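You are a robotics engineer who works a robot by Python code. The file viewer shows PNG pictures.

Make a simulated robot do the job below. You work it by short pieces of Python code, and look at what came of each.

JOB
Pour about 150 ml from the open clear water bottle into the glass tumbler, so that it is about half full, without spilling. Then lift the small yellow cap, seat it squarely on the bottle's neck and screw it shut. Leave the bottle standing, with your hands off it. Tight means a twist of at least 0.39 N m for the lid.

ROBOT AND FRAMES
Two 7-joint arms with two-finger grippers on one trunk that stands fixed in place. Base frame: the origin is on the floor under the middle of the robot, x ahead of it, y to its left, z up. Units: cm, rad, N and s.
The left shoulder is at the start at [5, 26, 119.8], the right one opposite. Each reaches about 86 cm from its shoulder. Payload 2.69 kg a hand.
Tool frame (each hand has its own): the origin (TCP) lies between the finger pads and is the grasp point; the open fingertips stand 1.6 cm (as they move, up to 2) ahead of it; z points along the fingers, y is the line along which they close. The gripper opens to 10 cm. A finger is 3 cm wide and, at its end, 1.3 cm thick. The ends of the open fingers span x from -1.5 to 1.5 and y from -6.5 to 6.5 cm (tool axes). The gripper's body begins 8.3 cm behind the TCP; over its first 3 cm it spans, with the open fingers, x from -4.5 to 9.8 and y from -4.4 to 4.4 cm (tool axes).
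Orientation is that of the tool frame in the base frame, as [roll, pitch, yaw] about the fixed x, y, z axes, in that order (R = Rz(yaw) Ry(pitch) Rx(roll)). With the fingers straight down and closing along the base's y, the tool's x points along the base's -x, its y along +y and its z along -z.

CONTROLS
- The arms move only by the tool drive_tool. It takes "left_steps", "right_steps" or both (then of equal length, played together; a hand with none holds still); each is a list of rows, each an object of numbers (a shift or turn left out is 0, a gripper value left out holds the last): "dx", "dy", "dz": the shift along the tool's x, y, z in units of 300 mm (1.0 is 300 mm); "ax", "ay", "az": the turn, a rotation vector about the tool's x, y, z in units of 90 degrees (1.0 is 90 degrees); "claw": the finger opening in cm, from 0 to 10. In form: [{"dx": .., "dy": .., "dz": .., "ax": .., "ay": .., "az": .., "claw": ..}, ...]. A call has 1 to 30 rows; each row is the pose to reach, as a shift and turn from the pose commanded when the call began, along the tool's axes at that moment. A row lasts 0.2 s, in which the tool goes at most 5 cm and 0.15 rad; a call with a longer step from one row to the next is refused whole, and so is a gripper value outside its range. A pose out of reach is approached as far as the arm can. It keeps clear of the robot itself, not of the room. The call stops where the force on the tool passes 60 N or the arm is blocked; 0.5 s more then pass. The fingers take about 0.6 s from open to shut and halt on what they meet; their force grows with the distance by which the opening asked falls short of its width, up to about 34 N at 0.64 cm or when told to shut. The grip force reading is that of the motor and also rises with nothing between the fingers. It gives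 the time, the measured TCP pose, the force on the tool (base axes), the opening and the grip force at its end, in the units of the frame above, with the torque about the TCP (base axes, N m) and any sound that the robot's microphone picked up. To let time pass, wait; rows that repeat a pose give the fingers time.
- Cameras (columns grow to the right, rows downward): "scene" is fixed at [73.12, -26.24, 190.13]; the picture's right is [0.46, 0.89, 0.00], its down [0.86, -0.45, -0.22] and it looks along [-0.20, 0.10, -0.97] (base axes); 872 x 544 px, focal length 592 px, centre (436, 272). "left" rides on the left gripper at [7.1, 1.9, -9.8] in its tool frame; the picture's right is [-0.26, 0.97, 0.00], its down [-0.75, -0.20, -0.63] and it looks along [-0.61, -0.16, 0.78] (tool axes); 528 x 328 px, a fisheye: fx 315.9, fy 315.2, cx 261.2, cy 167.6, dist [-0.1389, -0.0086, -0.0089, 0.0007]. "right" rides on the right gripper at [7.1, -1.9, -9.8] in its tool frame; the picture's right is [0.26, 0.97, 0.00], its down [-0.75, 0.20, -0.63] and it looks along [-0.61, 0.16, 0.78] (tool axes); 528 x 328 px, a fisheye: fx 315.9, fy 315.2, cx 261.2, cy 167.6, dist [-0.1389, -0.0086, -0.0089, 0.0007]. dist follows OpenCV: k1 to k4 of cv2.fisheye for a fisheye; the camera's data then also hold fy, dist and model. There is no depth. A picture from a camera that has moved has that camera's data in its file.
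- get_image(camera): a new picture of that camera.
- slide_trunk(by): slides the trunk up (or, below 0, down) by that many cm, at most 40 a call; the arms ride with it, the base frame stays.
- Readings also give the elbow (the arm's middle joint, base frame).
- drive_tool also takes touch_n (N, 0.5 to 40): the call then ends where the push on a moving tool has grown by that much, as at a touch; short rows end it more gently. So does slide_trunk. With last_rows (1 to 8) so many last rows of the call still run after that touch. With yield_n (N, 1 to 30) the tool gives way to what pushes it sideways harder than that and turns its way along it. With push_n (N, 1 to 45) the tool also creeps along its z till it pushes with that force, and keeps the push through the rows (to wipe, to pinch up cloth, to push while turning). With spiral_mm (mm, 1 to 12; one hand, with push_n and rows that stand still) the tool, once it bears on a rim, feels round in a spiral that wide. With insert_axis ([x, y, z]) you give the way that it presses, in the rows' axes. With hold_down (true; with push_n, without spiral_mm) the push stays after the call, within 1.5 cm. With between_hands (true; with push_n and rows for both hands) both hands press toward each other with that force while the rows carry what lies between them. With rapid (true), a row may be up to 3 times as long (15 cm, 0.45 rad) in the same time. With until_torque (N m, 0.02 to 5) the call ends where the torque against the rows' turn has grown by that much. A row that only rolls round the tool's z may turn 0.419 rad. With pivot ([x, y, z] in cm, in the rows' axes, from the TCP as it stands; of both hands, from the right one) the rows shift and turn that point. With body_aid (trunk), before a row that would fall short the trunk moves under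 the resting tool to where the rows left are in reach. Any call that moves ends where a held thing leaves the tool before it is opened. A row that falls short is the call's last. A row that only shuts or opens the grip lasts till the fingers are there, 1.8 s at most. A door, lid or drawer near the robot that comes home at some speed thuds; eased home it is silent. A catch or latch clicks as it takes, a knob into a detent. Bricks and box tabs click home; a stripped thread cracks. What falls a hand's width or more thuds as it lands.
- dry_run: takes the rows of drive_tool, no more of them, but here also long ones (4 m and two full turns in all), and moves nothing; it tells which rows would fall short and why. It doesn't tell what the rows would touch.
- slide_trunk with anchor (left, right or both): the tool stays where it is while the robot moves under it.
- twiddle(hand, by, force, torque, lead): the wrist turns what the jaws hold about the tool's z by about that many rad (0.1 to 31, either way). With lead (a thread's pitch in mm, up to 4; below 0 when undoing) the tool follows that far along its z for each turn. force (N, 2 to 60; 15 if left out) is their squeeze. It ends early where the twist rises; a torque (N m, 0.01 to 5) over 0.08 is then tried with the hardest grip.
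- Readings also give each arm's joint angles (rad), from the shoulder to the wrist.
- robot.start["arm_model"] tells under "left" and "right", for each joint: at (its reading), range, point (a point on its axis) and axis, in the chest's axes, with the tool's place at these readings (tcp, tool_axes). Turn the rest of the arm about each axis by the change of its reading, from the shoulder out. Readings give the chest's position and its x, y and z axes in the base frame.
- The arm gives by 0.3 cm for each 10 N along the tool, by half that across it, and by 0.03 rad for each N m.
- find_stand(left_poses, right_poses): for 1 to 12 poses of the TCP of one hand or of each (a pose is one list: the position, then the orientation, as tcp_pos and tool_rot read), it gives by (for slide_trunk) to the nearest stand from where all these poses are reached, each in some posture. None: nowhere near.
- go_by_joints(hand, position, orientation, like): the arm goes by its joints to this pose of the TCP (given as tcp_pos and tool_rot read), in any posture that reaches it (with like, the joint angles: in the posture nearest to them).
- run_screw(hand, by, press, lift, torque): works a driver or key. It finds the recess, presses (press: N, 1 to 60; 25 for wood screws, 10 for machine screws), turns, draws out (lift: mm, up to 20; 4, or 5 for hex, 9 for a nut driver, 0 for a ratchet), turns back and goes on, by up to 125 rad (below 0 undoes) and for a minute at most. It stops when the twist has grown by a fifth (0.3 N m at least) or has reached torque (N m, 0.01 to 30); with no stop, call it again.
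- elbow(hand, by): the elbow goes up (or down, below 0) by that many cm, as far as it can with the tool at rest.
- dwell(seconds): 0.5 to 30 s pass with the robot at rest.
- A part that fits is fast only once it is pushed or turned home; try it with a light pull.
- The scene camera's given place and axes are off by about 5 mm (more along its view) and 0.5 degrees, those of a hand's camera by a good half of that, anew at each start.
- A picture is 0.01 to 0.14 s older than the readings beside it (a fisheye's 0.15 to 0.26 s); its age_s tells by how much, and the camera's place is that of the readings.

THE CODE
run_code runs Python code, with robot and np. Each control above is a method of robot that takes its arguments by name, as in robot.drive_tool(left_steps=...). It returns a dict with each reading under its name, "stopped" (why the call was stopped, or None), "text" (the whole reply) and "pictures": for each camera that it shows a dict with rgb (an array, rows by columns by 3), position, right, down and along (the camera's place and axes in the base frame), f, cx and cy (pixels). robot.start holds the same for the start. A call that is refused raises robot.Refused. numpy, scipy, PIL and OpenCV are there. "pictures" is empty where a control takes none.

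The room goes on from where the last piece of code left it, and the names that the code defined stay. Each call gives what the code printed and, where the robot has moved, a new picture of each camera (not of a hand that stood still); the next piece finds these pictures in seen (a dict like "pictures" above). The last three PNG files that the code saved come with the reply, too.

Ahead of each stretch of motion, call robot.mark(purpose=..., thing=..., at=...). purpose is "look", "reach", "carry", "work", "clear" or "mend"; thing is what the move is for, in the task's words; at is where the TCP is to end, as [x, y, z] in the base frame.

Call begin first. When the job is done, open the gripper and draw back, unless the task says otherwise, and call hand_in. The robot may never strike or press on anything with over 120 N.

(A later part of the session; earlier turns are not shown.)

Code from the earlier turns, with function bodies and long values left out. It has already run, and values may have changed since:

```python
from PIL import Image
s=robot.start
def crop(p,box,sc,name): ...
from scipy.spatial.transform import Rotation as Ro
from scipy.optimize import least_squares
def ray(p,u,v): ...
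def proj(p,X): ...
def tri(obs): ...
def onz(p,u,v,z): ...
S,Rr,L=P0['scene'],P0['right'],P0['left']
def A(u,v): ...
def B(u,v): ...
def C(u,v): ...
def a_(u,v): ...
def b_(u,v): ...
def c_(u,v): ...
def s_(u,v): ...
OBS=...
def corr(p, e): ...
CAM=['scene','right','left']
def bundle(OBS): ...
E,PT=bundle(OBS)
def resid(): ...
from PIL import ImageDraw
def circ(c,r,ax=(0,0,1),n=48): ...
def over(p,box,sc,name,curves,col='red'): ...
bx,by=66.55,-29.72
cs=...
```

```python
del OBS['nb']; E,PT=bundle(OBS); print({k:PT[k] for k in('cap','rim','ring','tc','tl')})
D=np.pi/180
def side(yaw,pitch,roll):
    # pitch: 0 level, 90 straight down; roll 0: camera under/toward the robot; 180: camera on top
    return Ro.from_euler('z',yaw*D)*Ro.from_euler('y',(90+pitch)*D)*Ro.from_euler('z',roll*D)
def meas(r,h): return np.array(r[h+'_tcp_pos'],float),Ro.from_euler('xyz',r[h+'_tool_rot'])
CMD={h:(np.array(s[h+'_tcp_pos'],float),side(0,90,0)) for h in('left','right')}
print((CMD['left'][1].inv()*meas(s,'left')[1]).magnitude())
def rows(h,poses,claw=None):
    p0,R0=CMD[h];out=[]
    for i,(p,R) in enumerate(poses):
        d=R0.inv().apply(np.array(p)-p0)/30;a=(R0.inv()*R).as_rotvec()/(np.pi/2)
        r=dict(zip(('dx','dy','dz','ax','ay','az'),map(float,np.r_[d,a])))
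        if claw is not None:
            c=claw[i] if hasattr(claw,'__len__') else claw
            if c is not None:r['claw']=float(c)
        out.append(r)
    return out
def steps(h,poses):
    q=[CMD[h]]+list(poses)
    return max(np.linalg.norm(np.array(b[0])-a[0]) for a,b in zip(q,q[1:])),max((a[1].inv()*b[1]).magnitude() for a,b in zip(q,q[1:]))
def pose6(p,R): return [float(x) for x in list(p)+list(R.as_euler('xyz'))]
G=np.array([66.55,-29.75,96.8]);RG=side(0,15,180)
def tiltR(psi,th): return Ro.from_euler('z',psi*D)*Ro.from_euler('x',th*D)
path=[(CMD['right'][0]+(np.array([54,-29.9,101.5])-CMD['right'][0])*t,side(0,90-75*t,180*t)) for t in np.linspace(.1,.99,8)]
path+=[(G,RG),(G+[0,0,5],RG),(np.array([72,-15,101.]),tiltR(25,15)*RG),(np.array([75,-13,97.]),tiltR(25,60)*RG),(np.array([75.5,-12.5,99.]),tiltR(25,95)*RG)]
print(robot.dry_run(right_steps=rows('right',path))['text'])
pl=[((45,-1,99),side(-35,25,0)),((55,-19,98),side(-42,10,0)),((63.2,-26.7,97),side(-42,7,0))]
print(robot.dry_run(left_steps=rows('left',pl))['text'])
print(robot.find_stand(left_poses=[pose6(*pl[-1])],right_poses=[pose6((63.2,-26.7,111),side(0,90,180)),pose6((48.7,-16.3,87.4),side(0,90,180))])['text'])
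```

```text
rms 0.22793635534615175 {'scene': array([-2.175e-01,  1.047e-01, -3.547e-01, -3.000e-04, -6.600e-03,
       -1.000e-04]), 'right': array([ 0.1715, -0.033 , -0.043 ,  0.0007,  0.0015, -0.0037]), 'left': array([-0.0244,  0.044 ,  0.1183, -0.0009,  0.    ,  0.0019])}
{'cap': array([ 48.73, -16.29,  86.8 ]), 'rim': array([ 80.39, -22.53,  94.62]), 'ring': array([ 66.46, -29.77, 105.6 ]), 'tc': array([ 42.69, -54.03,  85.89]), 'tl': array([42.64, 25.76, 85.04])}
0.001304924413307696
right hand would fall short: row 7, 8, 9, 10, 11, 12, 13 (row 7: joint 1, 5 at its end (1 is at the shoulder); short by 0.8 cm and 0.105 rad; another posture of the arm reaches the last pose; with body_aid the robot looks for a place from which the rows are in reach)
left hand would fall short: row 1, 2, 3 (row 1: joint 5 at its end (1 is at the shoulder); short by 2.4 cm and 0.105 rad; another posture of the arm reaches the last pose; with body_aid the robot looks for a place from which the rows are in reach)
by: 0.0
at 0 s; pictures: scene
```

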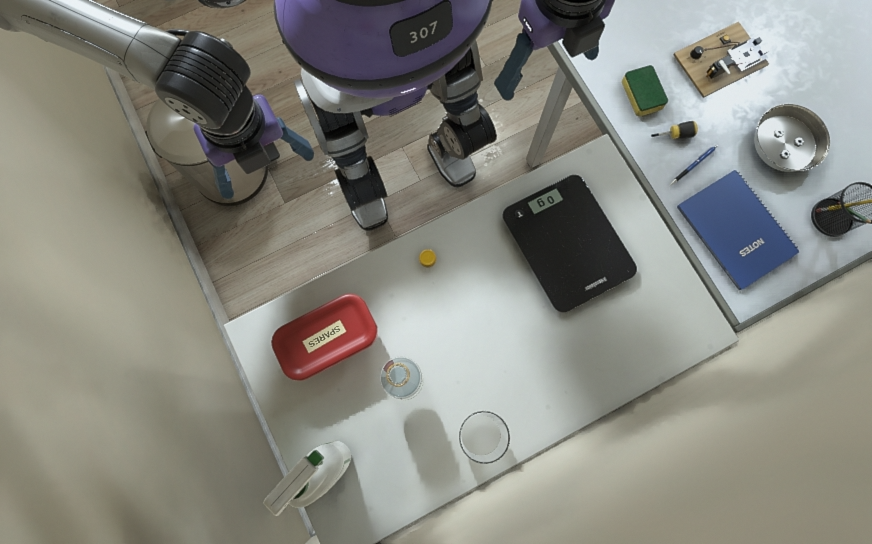

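```python
AM=s['arm_model'];CH=np.array([0,0,119.8])
def rot(a,t):
    K=np.array([[0,-a[2],a[1]],[a[2],0,-a[0]],[-a[1],a[0],0]]);return np.eye(3)+np.sin(t)*K+(1-np.cos(t))*K@K
def fk(h,q,ch=None):
    m=AM[h];R=np.eye(3);t=(CH if ch is None else ch).copy();pts=[];axs=[]
    for i in range(7):
        a=np.array(m['axis'][i]);a/=np.linalg.norm(a);p=np.array(m['point'][i])
        pts.append(R@p+t);axs.append(R@a)
        Ri=rot(a,q[i]-m['at'][i]);t=t+R@(p-Ri@p);R=R@Ri
    return R@np.array(m['tcp'])+t,Ro.from_matrix(R@np.array(m['tool_axes']).T),np.array(pts),np.array(axs)
def ik(h,p,R,q0,it=100):
    q=np.array(q0,float);lo,hi=np.array(AM[h]['range']).T
    for _ in range(it):
        x,Rq,pts,axs=fk(h,q);e=np.r_[(np.array(p)-x)/30,(R*Rq.inv()).as_rotvec()]
        if np.linalg.norm(e)<1e-4:break
        J=np.r_[np.cross(axs,x-pts).T/30,axs.T]
        dq=J.T@np.linalg.solve(J@J.T+1e-3*np.eye(6),e);dq*=min(1,.3/np.abs(dq).max());q=np.clip(q+dq,lo+.02,hi-.02)
    return q,np.linalg.norm(e)
rng=np.random.default_rng(0)
def sols(h,p,R,n=60):
    lo,hi=np.array(AM[h]['range']).T;o=[]
    for _ in range(n):
        q,e=ik(h,p,R,rng.uniform(lo,hi))
        if e<1e-3 and all(np.abs(q-x).max()>.3 for x in o):o.append(q)
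    for q in sorted(o,key=lambda q:(q[5]>0,q[2])):print(q.round(2),fk(h,q)[2][3].round(0))
print('grasp');sols('right',G,RG)
print('pour');sols('right',*path[-1])
print('cap');sols('right',(48.7,-16.3,87.4),side(0,90,180))
print('screw');sols('right',(63.2,-26.7,108),side(0,90,180))
print('left hold');sols('left',*pl[-1])
print('left wait');sols('left',*pl[0])
```

```text
grasp
[ 1.67  0.8  -2.27  1.72 -0.21 -0.88 -0.97] [ 29. -49. 121.]
[ 1.46  0.89 -1.96  1.72 -0.21 -0.84 -1.19] [ 27. -50. 117.]
[ 1.02  0.92 -1.37  1.72 -0.18 -0.79 -1.56] [ 24. -51. 109.]
[ 0.77  0.85 -1.02  1.72 -0.15 -0.76 -1.82] [ 22. -50. 104.]
[ 0.49  0.65 -0.57  1.72 -0.07 -0.72 -2.25] [ 19. -45.  97.]
[ 0.33  0.21 -0.08  1.72  0.08 -0.72 -2.98] [ 17. -33.  90.]
[ 0.33  0.    0.11  1.72  0.13 -0.75  2.98] [ 18. -26.  89.]
[ 0.45 -0.38  0.5   1.72  0.2  -0.82  2.4 ] [ 20. -15.  93.]
pour
[ 1.61  0.29 -2.55  1.01 -1.26 -0.81  1.93] [ 37. -34. 119.]
[ 1.3   0.48 -1.77  1.01 -1.92 -0.45  1.94] [ 34. -40. 111.]
[ 1.03  0.46 -1.21  1.01 -2.84 -0.27  2.45] [ 31. -39. 105.]
[ 0.89  0.39 -0.89  1.01  2.67 -0.29  2.98] [ 30. -37. 101.]
[ 0.79  0.29 -0.6   1.01  2.12 -0.39 -2.98] [ 29. -34.  99.]
[ 0.7   0.02 -0.05  1.01  1.48 -0.67 -2.85] [ 28. -27.  96.]
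[ 0.77 -0.26  0.5   1.01  1.02 -0.96 -2.98] [ 29. -18.  98.]
[ 1.61 -0.3   2.55  1.01 -0.34 -1.26  2.42] [ 37. -17. 119.]
[ 1.57  0.34 -2.42  1.01  1.79  0.75 -1.24] [ 37. -36. 118.]
[ 1.31  0.48 -1.79  1.01  1.24  0.46 -1.21] [ 34. -40. 112.]
[ 1.06  0.47 -1.27  1.01  0.43  0.28 -0.78] [ 32. -39. 105.]
[ 0.95  0.43 -1.04  1.01 -0.12  0.27 -0.4 ] [ 31. -38. 103.]
[ 0.9   0.4  -0.91  1.01 -0.42  0.28 -0.19] [ 30. -37. 102.]
[ 0.81  0.31 -0.64  1.01 -0.96  0.37  0.13] [ 29. -35.  99.]
[ 0.74  0.2  -0.4   1.01 -1.31  0.48  0.26] [ 28. -32.  97.]
[ 0.86 -0.38  0.81  1.01 -2.33  1.08  0.05] [ 30. -15. 101.]
[ 1.59 -0.33  2.49  1.01  2.84  1.27 -0.69] [ 37. -17. 119.]
cap
[ 1.46  0.6  -1.78  1.68  1.45 -1.31 -2.03] [ 33. -43. 116.]
[ 1.03  0.57 -1.2   1.68  1.13 -1.67 -2.14] [ 30. -42. 106.]
[ 0.68  0.34 -0.68  1.68  0.72 -1.99 -2.38] [ 26. -36.  96.]
[ 1.89  0.39 -2.39  1.68 -1.28  0.87  1.07] [ 35. -37. 128.]
[ 1.65  0.55 -2.03  1.68 -1.55  1.14  1.12] [ 34. -42. 121.]
[ 1.05  0.58 -1.23  1.68 -2.    1.65  1.01] [ 30. -42. 106.]
[ 0.7   0.36 -0.71  1.68 -2.4   1.97  0.77] [ 26. -36.  97.]
screw
[ 1.74  0.51 -1.62  1.01  1.68 -1.68 -2.64] [ 34. -40. 125.]
[ 1.59  0.49 -1.3   1.01  1.43 -1.82 -2.64] [ 35. -40. 121.]
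[ 1.42  0.41 -0.9   1.01  1.1  -1.99 -2.7 ] [ 36. -38. 116.]
[ 1.9   0.48 -1.95  1.01 -1.21  1.54  0.47] [ 34. -40. 129.]
[ 1.63  0.5  -1.38  1.01 -1.64  1.78  0.51] [ 35. -40. 122.]
[ 1.42  0.41 -0.9   1.01 -2.04  1.99  0.44] [ 36. -38. 116.]
[ 2.12 -0.28  2.55  1.01  0.67  1.31 -0.32] [ 33. -18. 135.]
left hold
[ 1.33 -0.34 -2.    0.78 -0.45 -0.49  2.22] [ 34.  13. 112.]
[ 1.   -0.32 -1.29  0.78 -0.58 -0.32  1.48] [ 31.  14. 104.]
[ 0.86 -0.38 -0.99  0.78 -0.49 -0.25  1.03] [ 28.  12. 101.]
[ 1.36 -0.36 -2.05  0.78  2.71  0.51 -0.88] [ 34.  13. 112.]
[ 0.86 -0.38 -0.99  0.78  2.65  0.25 -2.11] [ 29.  12. 101.]
left wait
[ 1.98  0.17 -2.4   2.24  0.02 -1.09  2.32] [ 36.  30. 132.]
[ 1.73  0.38 -2.16  2.24  0.04 -1.1   1.95] [ 36.  37. 124.]
[ 1.22  0.55 -1.67  2.24  0.06 -1.13  1.39] [ 32.  42. 110.]
[ 0.23  0.15 -0.72  2.24  0.04 -1.19  0.25] [14. 30. 88.]
[-0.11 -0.38 -0.42  2.24  0.   -1.2  -0.44] [ 4. 13. 89.]
at 0 s; pictures: none, as the robot has not moved
```

```python
HB=np.array([[x,y,z] for x in(-1.5,1.5) for y in(-6.5,6.5) for z in(2,)]+[[x,y,z] for x in(-4.5,9.8) for y in(-4.4,4.4) for z in(-8.3,-13)])
def simj(h,q0,q1):
    for t in np.linspace(0,1,11):
        q=np.array(q0)*(1-t)+np.array(q1)*t;x,R,pts,_=fk(h,q);W=x+R.apply(HB)
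        print(round(t,1),x.round(0),'z',R.apply([0,0,1]).round(2),'el',pts[3].round(0),'wr',pts[5].round(0),'lo',W.min(0).round(0),'hi',W.max(0).round(0))
def track(h,q,poses):
    for p,R in poses:
        q,e=ik(h,p,R,q);print(np.round(p,1),q.round(2),round(e,3),fk(h,q)[2][3].round(0))
    return q
qR0=s['right_joint angles'];qL0=s['left_joint angles']
PRE=np.array([53,-29.8,103.])
qpre,e=ik('right',PRE,side(0,15,180),[0.8,1.0,-1.3,2.1,-.2,-1,-1.6]);print(qpre.round(2),e)
simj('right',qR0,qpre)
track('right',qpre,[(G,RG),(G+[0,0,4],RG),((71,-15,101),tiltR(8,15)*RG),((78,-12,96),tiltR(12,60)*RG),((78.4,-11.5,99),tiltR(12,92)*RG),((71,-15,101),tiltR(8,15)*RG),((63.3,-26.9,96.8),RG),((55,-26,101),RG),((50,-19,100),side(-10,55,200)),((48.7,-16.3,87.4),side(0,90,240)),((63.3,-26.9,108),side(0,90,240))])
LW=np.array([42,-2.5,94.5])
qlw,e=ik('left',LW,side(-42,0,180),[1.1,.4,-1.5,2.1,0,-1.4,-1.7]);print(qlw.round(2),e)
simj('left',qL0,qlw)
track('left',qlw,[((55,-19.4,95),side(-42,7,180)),((63.3,-26.9,94),side(-42,10,180))])
```

```text
[ 0.87  1.22 -1.22  2.28 -0.13 -1.04 -1.62] 2.5636290838451284e-06
0.0 [ 36. -33. 118.] z [-0.  0. -1.] el [ 10. -51. 140.] wr [ 36. -33. 139.] lo [ 26. -39. 116.] hi [ 40. -26. 131.]
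0.1 [ 38. -31. 117.] z [ 0.13  0.28 -0.95] el [  7. -54. 138.] wr [ 35. -37. 136.] lo [ 26. -40. 113.] hi [ 42. -24. 131.]
0.2 [ 40. -30. 117.] z [ 0.28  0.51 -0.81] el [  6. -55. 135.] wr [ 34. -41. 133.] lo [ 26. -42. 111.] hi [ 44. -24. 130.]
0.3 [ 43. -30. 117.] z [ 0.44  0.65 -0.62] el [  5. -57. 131.] wr [ 34. -43. 130.] lo [ 28. -43. 111.] hi [ 48. -24. 129.]
0.4 [ 46. -30. 118.] z [ 0.59  0.7  -0.4 ] el [  5. -58. 128.] wr [ 34. -44. 126.] lo [ 30. -42. 111.] hi [ 51. -27. 129.]
0.5 [ 48. -31. 118.] z [ 0.73  0.65 -0.21] el [  5. -59. 125.] wr [ 33. -44. 122.] lo [ 32. -43. 111.] hi [ 54. -27. 129.]
0.6 [ 51. -31. 117.] z [ 0.84  0.54 -0.08] el [  6. -59. 121.] wr [ 34. -43. 118.] lo [ 35. -44. 111.] hi [ 56. -26. 128.]
0.7 [ 53. -32. 114.] z [ 0.92  0.4  -0.03] el [  8. -59. 118.] wr [ 34. -40. 115.] lo [ 37. -43. 109.] hi [ 57. -26. 125.]
0.8 [ 54. -32. 111.] z [ 0.97  0.25 -0.05] el [ 10. -58. 116.] wr [ 34. -37. 112.] lo [ 40. -41. 106.] hi [ 57. -25. 123.]
0.9 [ 54. -31. 107.] z [ 0.98  0.12 -0.14] el [ 13. -58. 113.] wr [ 34. -34. 110.] lo [ 40. -38. 103.] hi [ 57. -24. 119.]
1.0 [ 53. -30. 103.] z [ 0.97  0.   -0.26] el [ 16. -56. 112.] wr [ 33. -30. 108.] lo [ 39. -36. 101.] hi [ 55. -23. 116.]
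[ 66.6 -29.8  96.8] [ 0.92  0.9  -1.24  1.72 -0.17 -0.77 -1.65] 0.0 [ 23. -51. 107.]
[ 66.6 -29.8 100.8] [ 1.    0.93 -1.24  1.78 -0.05 -0.81 -1.73] 0.0 [ 23. -51. 109.]
[ 71 -15 101] [ 1.04  0.59 -1.21  1.56 -0.01 -0.73 -1.65] 0.0 [ 30. -43. 106.]
[ 78 -12  96] [ 0.93  0.33 -0.97  1.01  0.07 -0.11 -1.26] 0.0 [ 31. -35. 102.]
[ 78.4 -11.5  99. ] [ 0.89  0.28 -0.84  0.98  0.29  0.03 -1.05] 0.0 [ 31. -34. 101.]
[ 71 -15 101] [ 1.04  0.59 -1.22  1.56 -0.01 -0.73 -1.64] 0.0 [ 30. -43. 106.]
[ 63.3 -26.9  96.8] [ 0.89  0.9  -1.25  1.85 -0.21 -0.9  -1.64] 0.0 [ 22. -51. 107.]
[ 55 -26 101] [ 0.86  1.05 -1.24  2.2  -0.18 -1.11 -1.65] 0.0 [ 19. -54. 109.]
[ 50 -19 100] [ 1.01  0.68 -1.04  2.14  0.65 -1.79 -1.51] 0.0 [ 28. -45. 106.]
[ 48.7 -16.3  87.4] [ 0.83  0.47 -0.91  1.68  0.93 -1.85 -1.2 ] 0.0 [ 28. -40. 100.]
[ 63.3 -26.9 108. ] [ 1.42  0.41 -0.9   1.    1.09 -1.99 -1.66] 0.0 [ 36. -38. 116.]
[ 0.85  0.59 -1.72  2.07 -0.93 -0.87 -1.38] 1.6975104450091365e-06
0.0 [ 44.   3. 128.] z [ 0. -0. -1.] el [ 33.  30. 137.] wr [ 44.   3. 149.] lo [ 35.  -4. 126.] hi [ 49.   9. 141.]
0.1 [ 46.  -1. 122.] z [-0.05 -0.22 -0.97] el [ 35.  32. 133.] wr [ 47.   4. 142.] lo [ 36.  -8. 119.] hi [ 51.   6. 137.]
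0.2 [ 47.  -5. 117.] z [-0.09 -0.44 -0.89] el [ 36.  33. 129.] wr [ 49.   4. 136.] lo [ 37. -12. 113.] hi [ 53.   5. 132.]
0.3 [ 46.  -8. 113.] z [-0.12 -0.63 -0.77] el [ 37.  34. 125.] wr [ 49.   5. 129.] lo [ 37. -14. 107.] hi [ 54.   4. 128.]
0.4 [ 46. -11. 110.] z [-0.11 -0.79 -0.6 ] el [ 37.  35. 121.] wr [ 48.   6. 122.] lo [ 36. -16. 104.] hi [ 53.   3. 125.]
0.5 [ 45. -12. 107.] z [-0.06 -0.9  -0.42] el [ 36.  37. 117.] wr [ 47.   6. 116.] lo [ 35. -17. 101.] hi [ 52.   2. 121.]
0.6 [ 45. -13. 105.] z [ 0.04 -0.97 -0.25] el [ 35.  38. 113.] wr [ 44.   7. 110.] lo [ 34. -16.  99.] hi [ 51.   2. 118.]
0.7 [ 45. -12. 103.] z [ 0.19 -0.98 -0.1 ] el [ 34.  39. 109.] wr [ 41.   8. 105.] lo [ 33. -15.  97.] hi [ 51.   2. 115.]
0.8 [ 44. -10. 100.] z [ 0.37 -0.93 -0.  ] el [ 31.  40. 106.] wr [ 36.   9. 100.] lo [ 32. -14.  95.] hi [ 51.   4. 111.]
0.9 [43. -7. 98.] z [ 0.57 -0.82  0.03] el [ 29.  42. 103.] wr [32. 10. 97.] lo [ 31. -12.  92.] hi [ 50.   7. 108.]
1.0 [42. -2. 94.] z [ 0.74 -0.67  0.  ] el [ 26.  43. 101.] wr [27. 11. 94.] lo [29. -9. 90.] hi [ 48.   9. 104.]
[ 55.  -19.4  95. ] [ 1.05  0.03 -1.63  1.41 -0.5  -0.69 -1.49] 0.0 [ 34.  25. 103.]
[ 63.3 -26.9  94. ] [ 1.09 -0.35 -1.56  0.68 -0.57 -0.34 -1.36] 0.0 [ 32.  13. 106.]
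at 0 s; pictures: none, as the robot has not moved
```

```python
PRE=np.array([52,-29.8,108.]);RP=side(0,10,180)
qpre,e=ik('right',PRE,RP,[1.35,1.3,-1.65,2.3,0,-1.1,-1.5]);print(qpre.round(2),e)
robot.mark(purpose='reach',thing='water bottle',at=[66.5,-29.8,96.8])
r=robot.go_by_joints(hand='right',position=PRE.tolist(),orientation=RP.as_euler('xyz').tolist(),like=qpre.tolist())
CMD['right']=(PRE,RP)
print(r['text'])
```

```text
[ 1.34  1.28 -1.65  2.37 -0.14 -1.09 -1.48] 3.8210695542014035e-05
t: 4.0
left_tcp_pos: [44.48, 2.86, 128.23]
left_tool_rot: [3.141, 0.001, -3.141]
left_contact_force: [-0.3, 0.1, 0.2]
left_moment: [0.02, -0.03, 0.03]
left_opening: 10.0
left_gripper_force: 0.1
left_joint angles: [2.114, 0.194, -1.433, 1.304, -1.093, 1.92, -1.908]
left_elbow: [33.26, 30.44, 137.26]
right_tcp_pos: [51.87, -29.85, 107.79]
right_tool_rot: [3.137, -1.396, 0.006]
right_contact_force: [-0.5, -0.1, -0.2]
right_moment: [0.01, -0.03, 0.0]
right_opening: 10.01
right_gripper_force: 0.0
right_joint angles: [1.285, 1.286, -1.587, 2.365, -0.143, -1.084, -1.499]
right_elbow: [15.82, -57.12, 116.5]
trunk travel left (down, up): [-25.6, 6.6]
chest position: [-0.02, 0.08, 119.98]
chest axes: [[1.0, 0.0, -0.0001], [0.0, 1.0, 0.0], [0.0001, 0.0, 1.0]]
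at 4 s; pictures: scene, right
```

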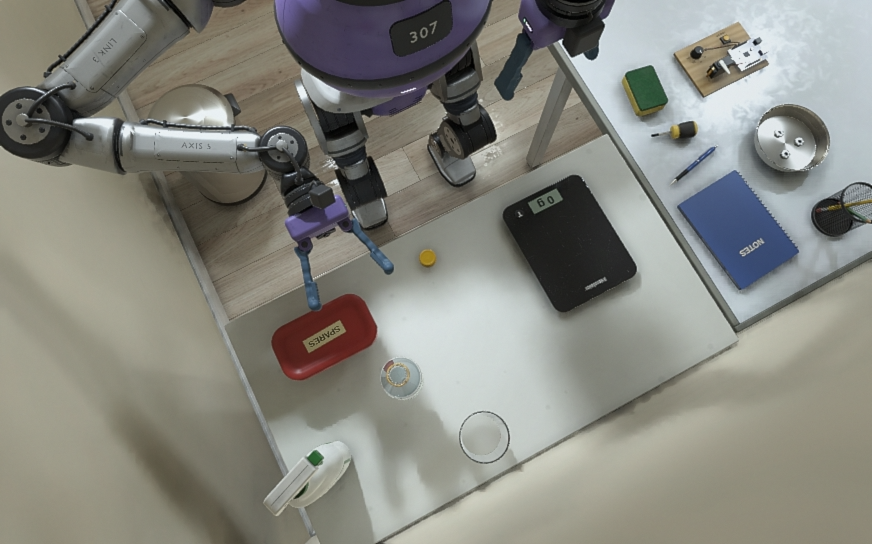

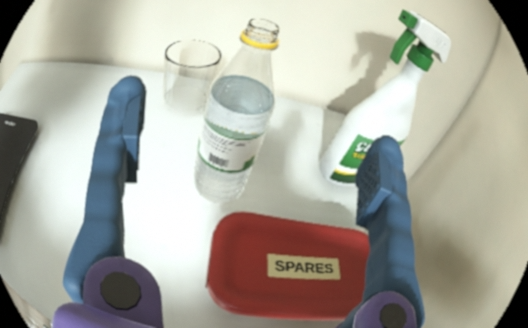

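```python
P1=dict(seen);R1=P1['right'];print({k:v for k,v in R1.items() if k!='rgb'})
bx,by=66.48,-29.77
cs=[circ((bx,by,z),r) for z,r in[(85.5,2.8),(92.1,3.1),(97.1,3.1),(99.7,2.85),(105.6,1.65),(107.05,1.3)]]+[circ((80.39,-22.53,94.6),3.95),circ((80.39,-22.53,86.2),3.4)]
over(corr(R1,E['right']),(150,5,300,215),6,'b.png',cs)
crop(R1,(150,5,300,215),6,'a.png')
crop(R1,(195,200,385,328),6,'c.png')
g=robot.get_image(camera='right');print(g.keys())
```

```text
{'position': array([ 43.75, -27.91, 116.62]), 'right': array([ 0.0459, -0.9657,  0.2552]), 'down': array([-0.7521, -0.2016, -0.6275]), 'along': array([ 0.6575, -0.1631, -0.7356]), 'f': 315.9, 'cx': 261.2, 'cy': 167.6, 'fy': 315.2, 'dist': array([-0.1389, -0.0086, -0.0089,  0.0007]), 'model': 'fisheye', 'age_s': 0.212}
dict_keys(['stopped', 'text', 'taken', 'pictures'])
at 4 s; pictures: b.png, a.png, c.png
```

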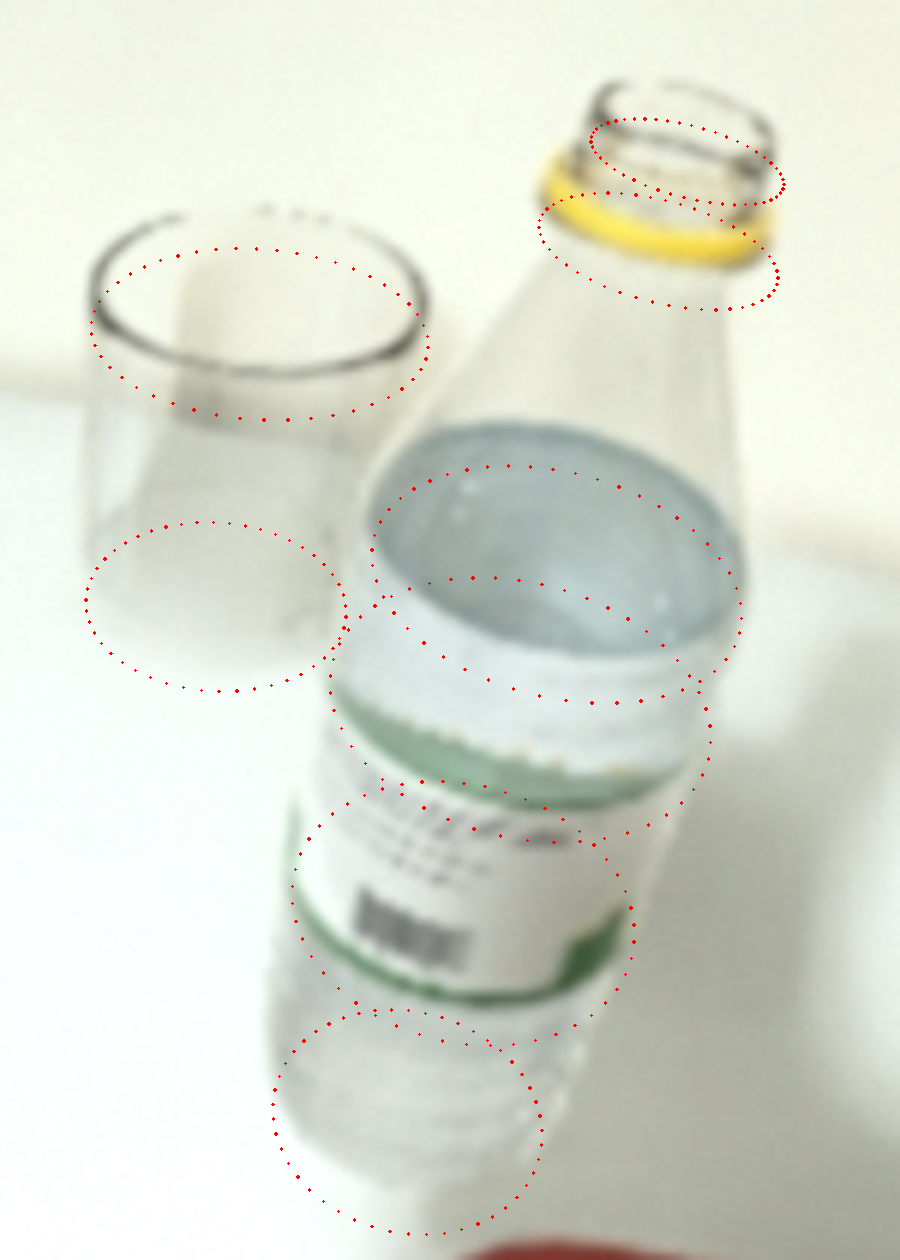

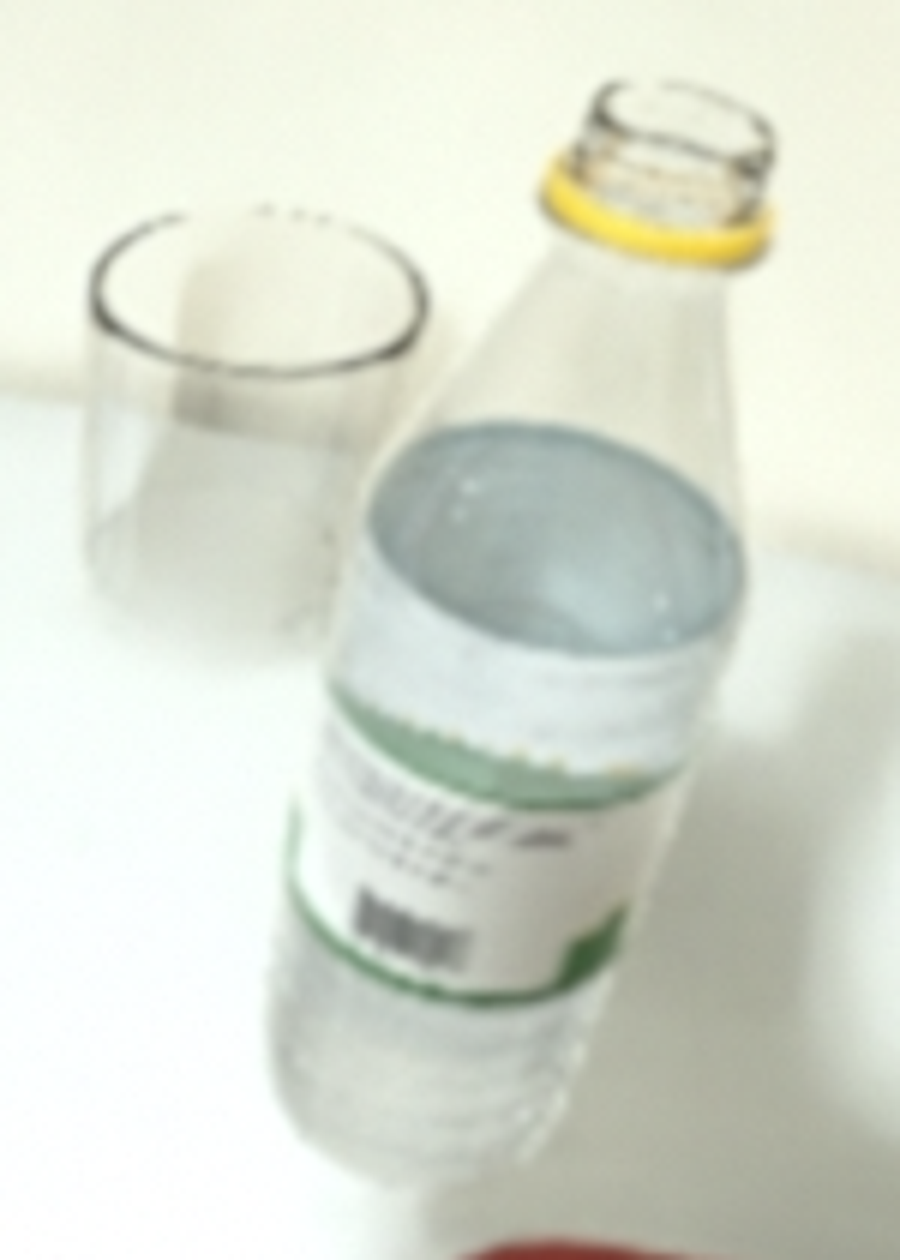

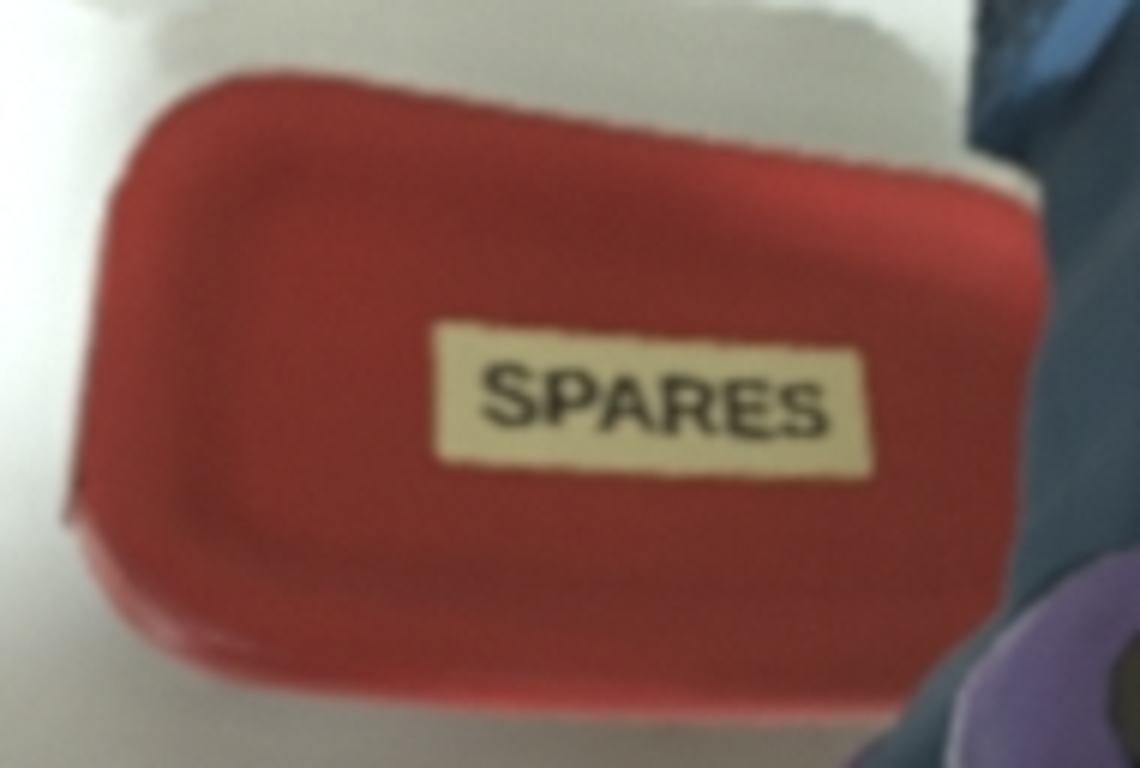

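```python
def d_(u,v):return ('right',R1,150+u/6-.5,5+v/6-.5)
def e_(u,v):return ('right',R1,195+u/6-.5,200+v/6-.5)
OBS['rim'].append(d_(259,290));OBS['ring'].append(d_(657,208))
OBS['l3'].append(e_(432,320));OBS['l4'].append(e_(862,351));OBS['l1'].append(e_(876,480));OBS['l2'].append(e_(437,462))
OBS['top']=[d_(683,120),('right',Rr,195+223/8-.5,160+995/8-.5),('scene',S,370+193/7-.5,345+207/7-.5)]
OBS['wat']=[d_(556,535),('right',Rr,195+248/8-.5,160+669/8-.5),('scene',S,370+215/7-.5,345+228/7-.5)]
def bundle(OBS):
    names=list(OBS)
    X0=np.array([tri([o[1:] for o in OBS[n]])[0] for n in names])
    def res(x):
        E={c:x[6*i:6*i+6] for i,c in enumerate(CAM)};X=x[18:].reshape(-1,3);r=[];cache={}
        for n,Xi in zip(names,X):
            for c,p,u,v in OBS[n]:
                if id(p) not in cache:cache[id(p)]=corr(p,E[c])
                r+=list((proj(cache[id(p)],Xi)[0]-[u,v])/(0.4 if c=='scene' else .7))
        r+=list(E['scene']/[.35,.35,.7,.007,.007,.007])
        for c in CAM[1:]: r+=list(E[c]/[.2,.2,.3,.005,.005,.005])
        return np.array(r)
    o=least_squares(res,np.r_[np.zeros(18),X0.ravel()])
    E={c:o.x[6*i:6*i+6] for i,c in enumerate(CAM)}
    print('rms',np.sqrt(np.mean(o.fun[:-18]**2)),{c:E[c].round(4).tolist() for c in E})
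    return E,dict(zip(names,o.x[18:].reshape(-1,3).round(2)))
E,PT=bundle(OBS)
for n in PT:print(n,PT[n])
resid()
crop(P1['scene'],(270,170,420,320),6,'a.png')
```

```text
rms 0.3662038370003791 {'scene': [-0.1561, 0.2124, -0.7405, -0.002, -0.0041, -0.0038], 'right': [0.161, 0.1315, -0.0188, -0.0041, 0.0022, -0.0055], 'left': [0.075, 0.1448, 0.057, -0.0054, 0.0039, 0.0015]}
cap [ 49.13 -16.14  86.82]
rim [ 80.87 -22.33  94.86]
ring [ 66.9  -29.65 105.72]
tc [ 43.19 -54.01  85.76]
l1 [ 53.56 -41.77  92.38]
l2 [ 53.21 -34.71  92.21]
l3 [ 55.52 -34.55  92.26]
l4 [ 55.9  -41.71  92.34]
d1 [48.6   4.89 87.4 ]
d2 [48.56 11.19 87.24]
d3 [51.07 10.97 87.74]
d4 [51.08  4.8  87.69]
T [49.86  2.41 87.6 ]
tl [42.93 25.99 85.13]
top [ 66.95 -29.64 107.16]
wat [ 67.   -29.68  99.71]
cap [('s', [0.0, -0.0]), ('r', [-0.1, 0.0]), ('l', [0.0, 0.0])]
rim [('s', [-0.0, -0.0]), ('r', [-0.1, 0.1]), ('l', [0.1, 0.3]), ('r', [-0.1, 0.2])]
ring [('s', [-0.2, 0.1]), ('r', [0.2, -0.2]), ('r', [-0.2, -0.2])]
tc [('s', [-0.2, -0.0]), ('r', [0.6, 0.2]), ('l', [0.2, 0.2])]
l1 [('s', [-0.1, 0.0]), ('r', [0.0, 0.0]), ('l', [-0.1, -0.2]), ('r', [-0.0, -0.0])]
l2 [('s', [-0.0, 0.1]), ('r', [-0.0, 0.6]), ('l', [-0.2, -0.2]), ('r', [-0.2, 0.5])]
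l3 [('s', [0.3, -0.2]), ('r', [-0.8, 0.1]), ('l', [0.4, 0.2]), ('r', [0.1, 0.3])]
l4 [('s', [0.2, 0.0]), ('r', [0.1, -0.1]), ('l', [0.0, -0.2]), ('r', [0.4, -0.1])]
d1 [('s', [0.0, 0.1]), ('r', [0.4, -0.1]), ('l', [-0.2, -0.0])]
d2 [('s', [-0.1, 0.1]), ('r', [0.1, 0.3]), ('l', [0.1, -0.5])]
d3 [('s', [-0.2, -0.1]), ('r', [-0.2, -0.1]), ('l', [0.6, 0.4])]
d4 [('s', [0.1, 0.0]), ('r', [0.4, -0.4]), ('l', [-0.3, 0.4])]
T [('s', [0.1, -0.1]), ('r', [-0.3, -0.1]), ('l', [-0.3, 0.0])]
tl [('s', [0.0, -0.1]), ('r', [-0.7, 0.1])]
top [('r', [0.0, -0.1]), ('r', [0.2, -0.3]), ('s', [-0.0, 0.0])]
wat [('r', [0.1, -0.2]), ('r', [0.2, -0.3]), ('s', [0.1, 0.0])]
at 4 s; pictures: a.png
```

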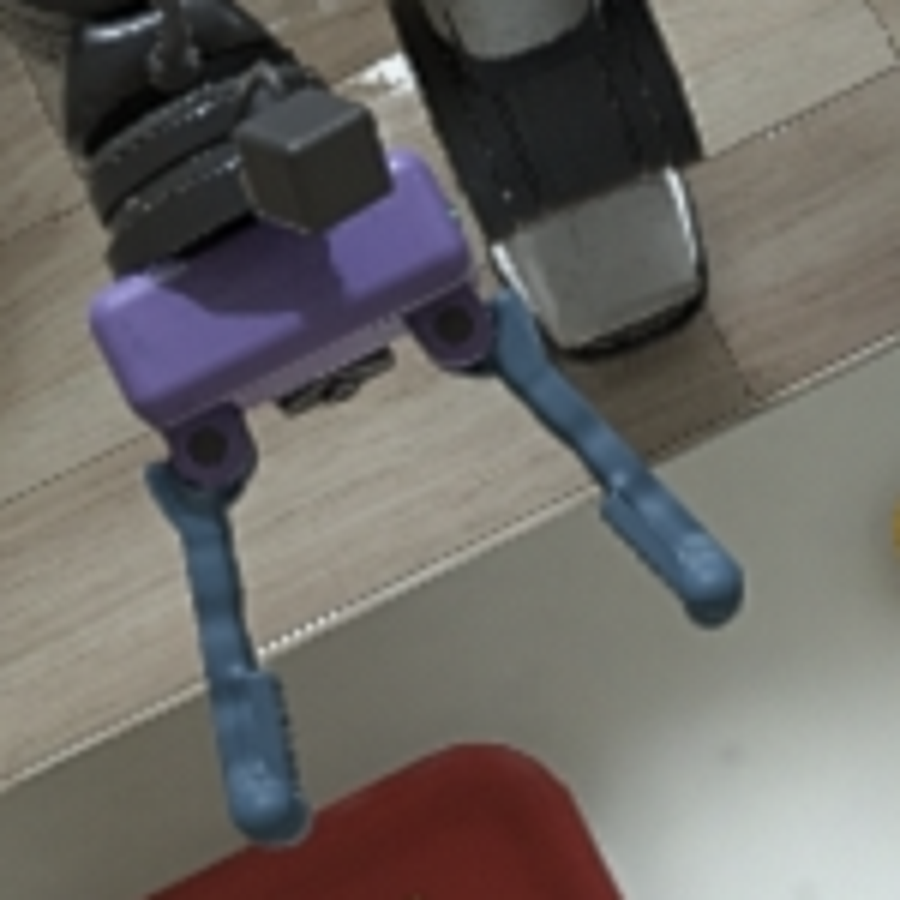

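```python
bx,by=66.95,-29.65
prof=[(85.5,2.5),(86.5,3.1),(92.3,3.1),(97.3,3.1),(98.7,3.1),(99.7,2.93),(101,2.6),(103,1.95),(105,1.3),(105.7,1.65),(107.15,1.3)]
def sil(p,c,prof,ax=np.array([0,0,1.]),z0=0):
    zs=np.linspace(prof[0][0],prof[-1][0],70);rs=np.interp(zs,*np.array(prof).T);o=[]
    for z,r_ in zip(zs,rs):
        X=np.array(c)+ax*(z-z0);n=np.cross(ax,X-p['position']);n/=np.linalg.norm(n);o+=[X+n*r_,X-n*r_]
    return np.array(o)
pc=corr(R1,E['right'])
cs=[sil(pc,(bx,by,0),prof),circ((bx,by,85.5),2.5),circ((bx,by,99.7),2.9),circ((bx,by,107.15),1.3),circ((80.87,-22.33,94.86),3.95),circ((80.87,-22.33,85.5),3.4)]
over(pc,(150,5,300,215),6,'b.png',cs)
p_,R_=meas(r,'right')
over(corr(P1['scene'],E['scene']),(270,170,420,320),6,'a.png',[p_+R_.apply([[0,y,1.6] for y in np.linspace(-6.5,6.5,27)]+[[0,y,0] for y in(-5,0,5)]+[[1.5,y,-8.3] for y in np.linspace(-4.4,4.4,12)])])
im=R1['rgb'][5:215,150:300].astype(float);im=np.clip((im-170)*3,0,255).astype(np.uint8)
Image.fromarray(im).resize((900,1260),Image.BICUBIC).save('c.png')
```

```text
at 4 s; pictures: b.png, a.png, c.png
```

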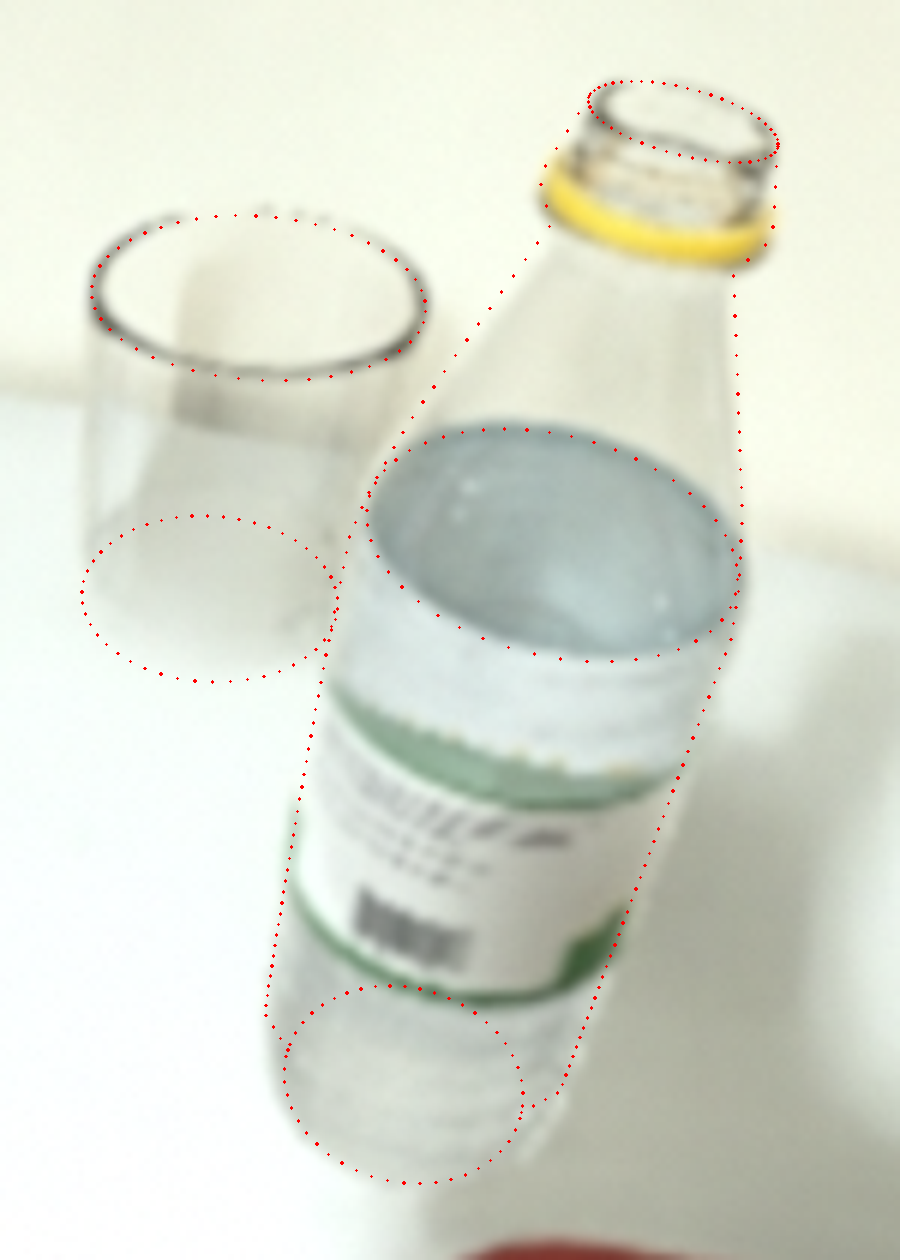

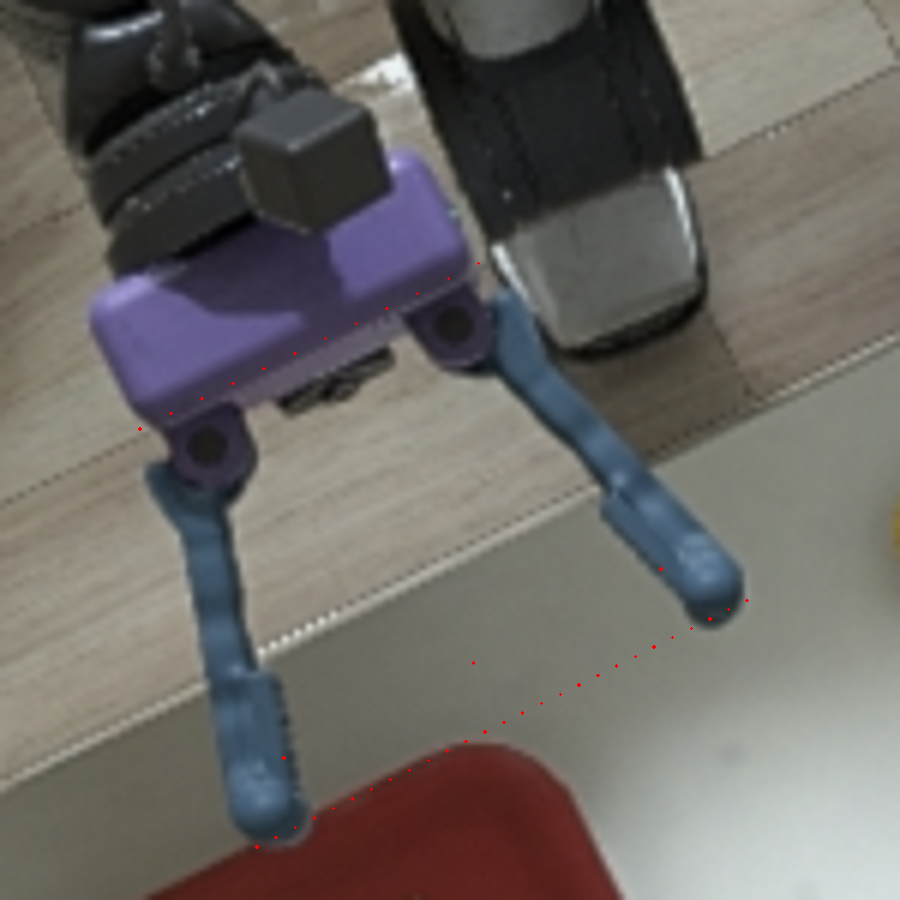

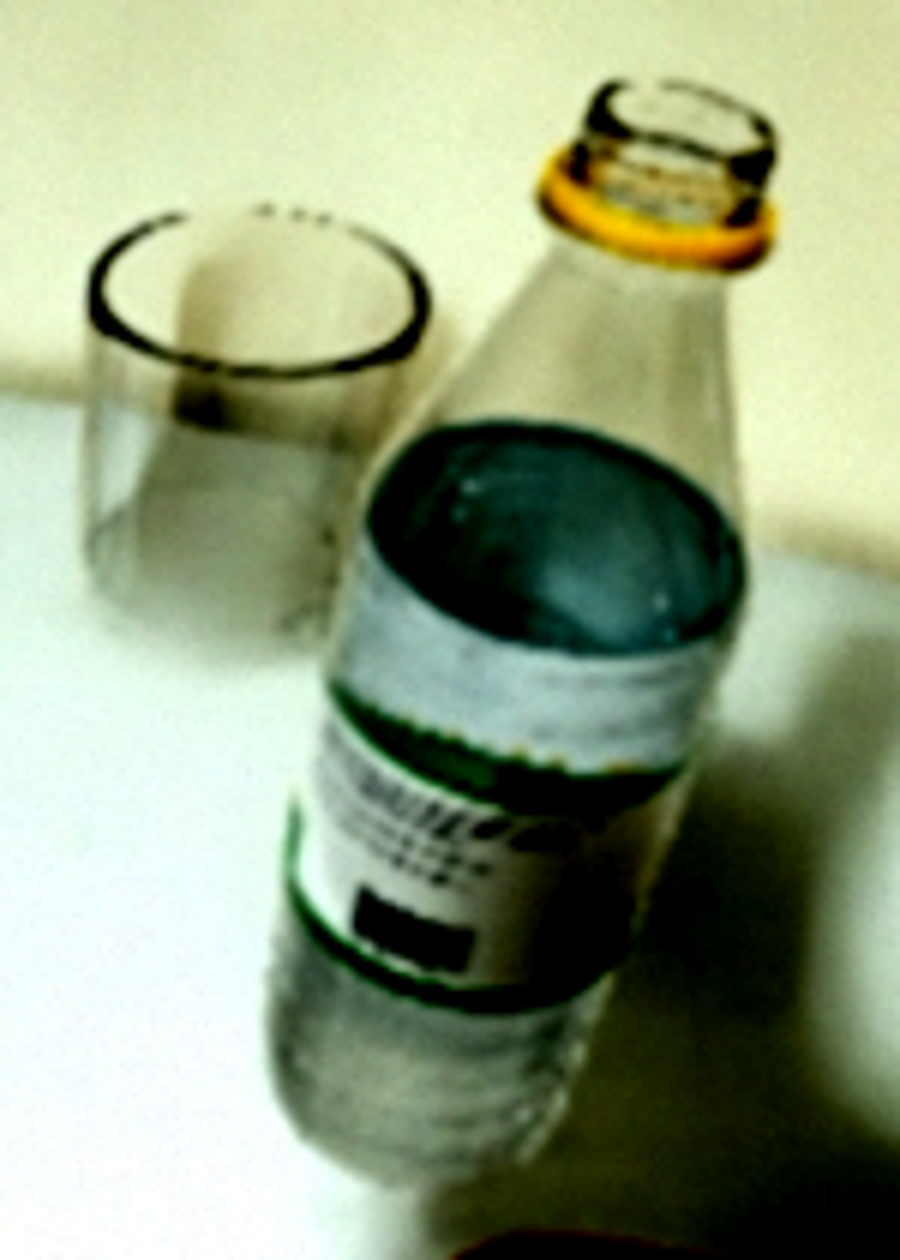

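```python
def ease(n): 
    t=np.arange(1,n+1)/n;return t*t*(3-2*t)
def brief(r,hs=('right',)):
    print('t',r['t'],'stopped',r['stopped'])
    for h in hs: print(h,{k[len(h)+1:]:v for k,v in r.items() if k.startswith(h+'_')})
    for k in r:
        if not k.startswith(('left_','right_','chest','trunk')) and k not in('t','stopped','text','pictures'):print(k,r[k])
def drive(right=None,left=None,rc=None,lc=None,show=True,**kw):
    a={}
    if right is not None:a['right_steps']=rows('right',right,rc)
    if left is not None:a['left_steps']=rows('left',left,lc)
    r=robot.drive_tool(**a,**kw)
    for h,ps in(('right',right),('left',left)):
        if ps is not None: CMD[h]=(np.array(ps[-1][0],float),ps[-1][1]) if not r['stopped'] else meas(r,h)
    if show:brief(r,[h for h,ps in(('right',right),('left',left)) if ps is not None])
    return r
def bez(P,t):
    P=[np.array(p,float) for p in P]
    while len(P)>1:P=[a*(1-t)+b*t for a,b in zip(P,P[1:])]
    return P[0]
G=np.array([67.2,-29.62,96.7]);RG=side(0,15,180)
ps=[(bez([PRE,(58,-29.65,99),G],t),side(0,10+5*t,180)) for t in ease(11)]
print(steps('right',ps))
robot.mark(purpose='reach',thing='water bottle',at=G.tolist())
r=drive(right=ps,rc=[10]*9+[9.2,8.4])
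```

```text
(np.float64(2.5757516085457723), 0.011867189880201724)
t 6.6 stopped None
right {'tcp_pos': [67.31, -29.66, 96.65], 'tool_rot': [-3.132, -1.316, -0.011], 'contact_force': [-0.5, 0.2, -0.6], 'moment': [-0.01, -0.02, -0.03], 'opening': 8.38, 'gripper_force': 0.0, 'joint angles': [1.211, 0.904, -1.625, 1.688, -0.206, -0.799, -1.391], 'elbow': [25.58, -50.66, 111.9]}
right joints allow a turn about the tool's z of [5.061, -2.269]
at 7 s; pictures: scene, right
```

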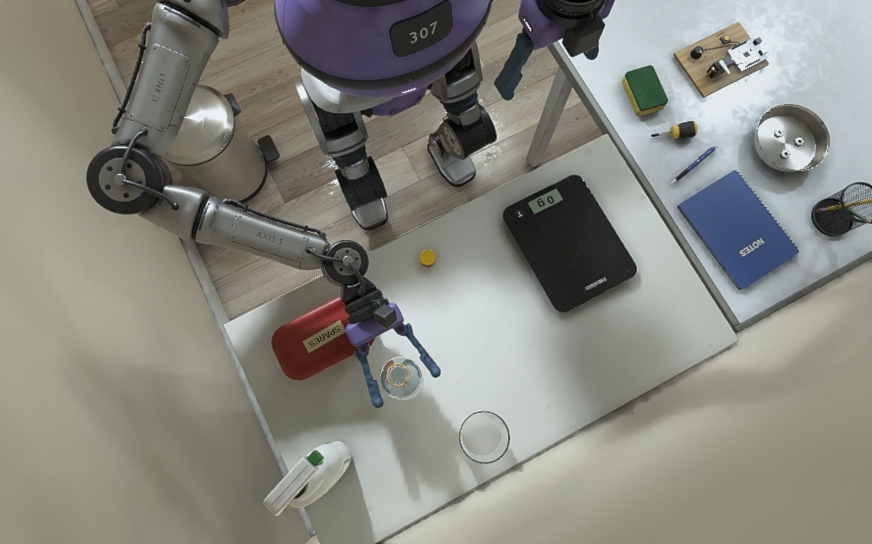

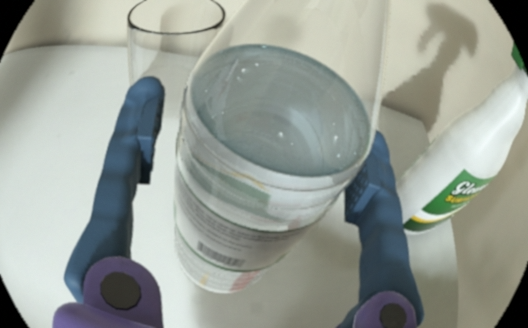

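```python
P2=dict(seen);R2=P2['right'];r2=r
pc=corr(R2,E['right'])
prof=[(85.5,2.6),(86.5,3.2),(92.3,3.2),(97.3,3.2),(98.7,3.2),(99.7,3.0),(101,2.6),(103,1.9),(105,1.22),(107.15,1.25)]
cs=[sil(pc,(bx,by,0),prof),circ((bx,by,85.5),2.6),circ((bx,by,99.7),2.92),circ((80.87,-22.33,94.86),3.95)]
over(pc,(110,0,410,310),4,'b.png',cs)
crop(R2,(110,0,410,310),4,'c.png')
p_,R_=meas(r,'right')
over(corr(P2['scene'],E['scene']),(335,295,455,415),8,'a.png',[p_+R_.apply([[0,y,0] for y in np.linspace(-5.5,5.5,23)])])
```

```text
at 7 s; pictures: b.png, c.png, a.png
```

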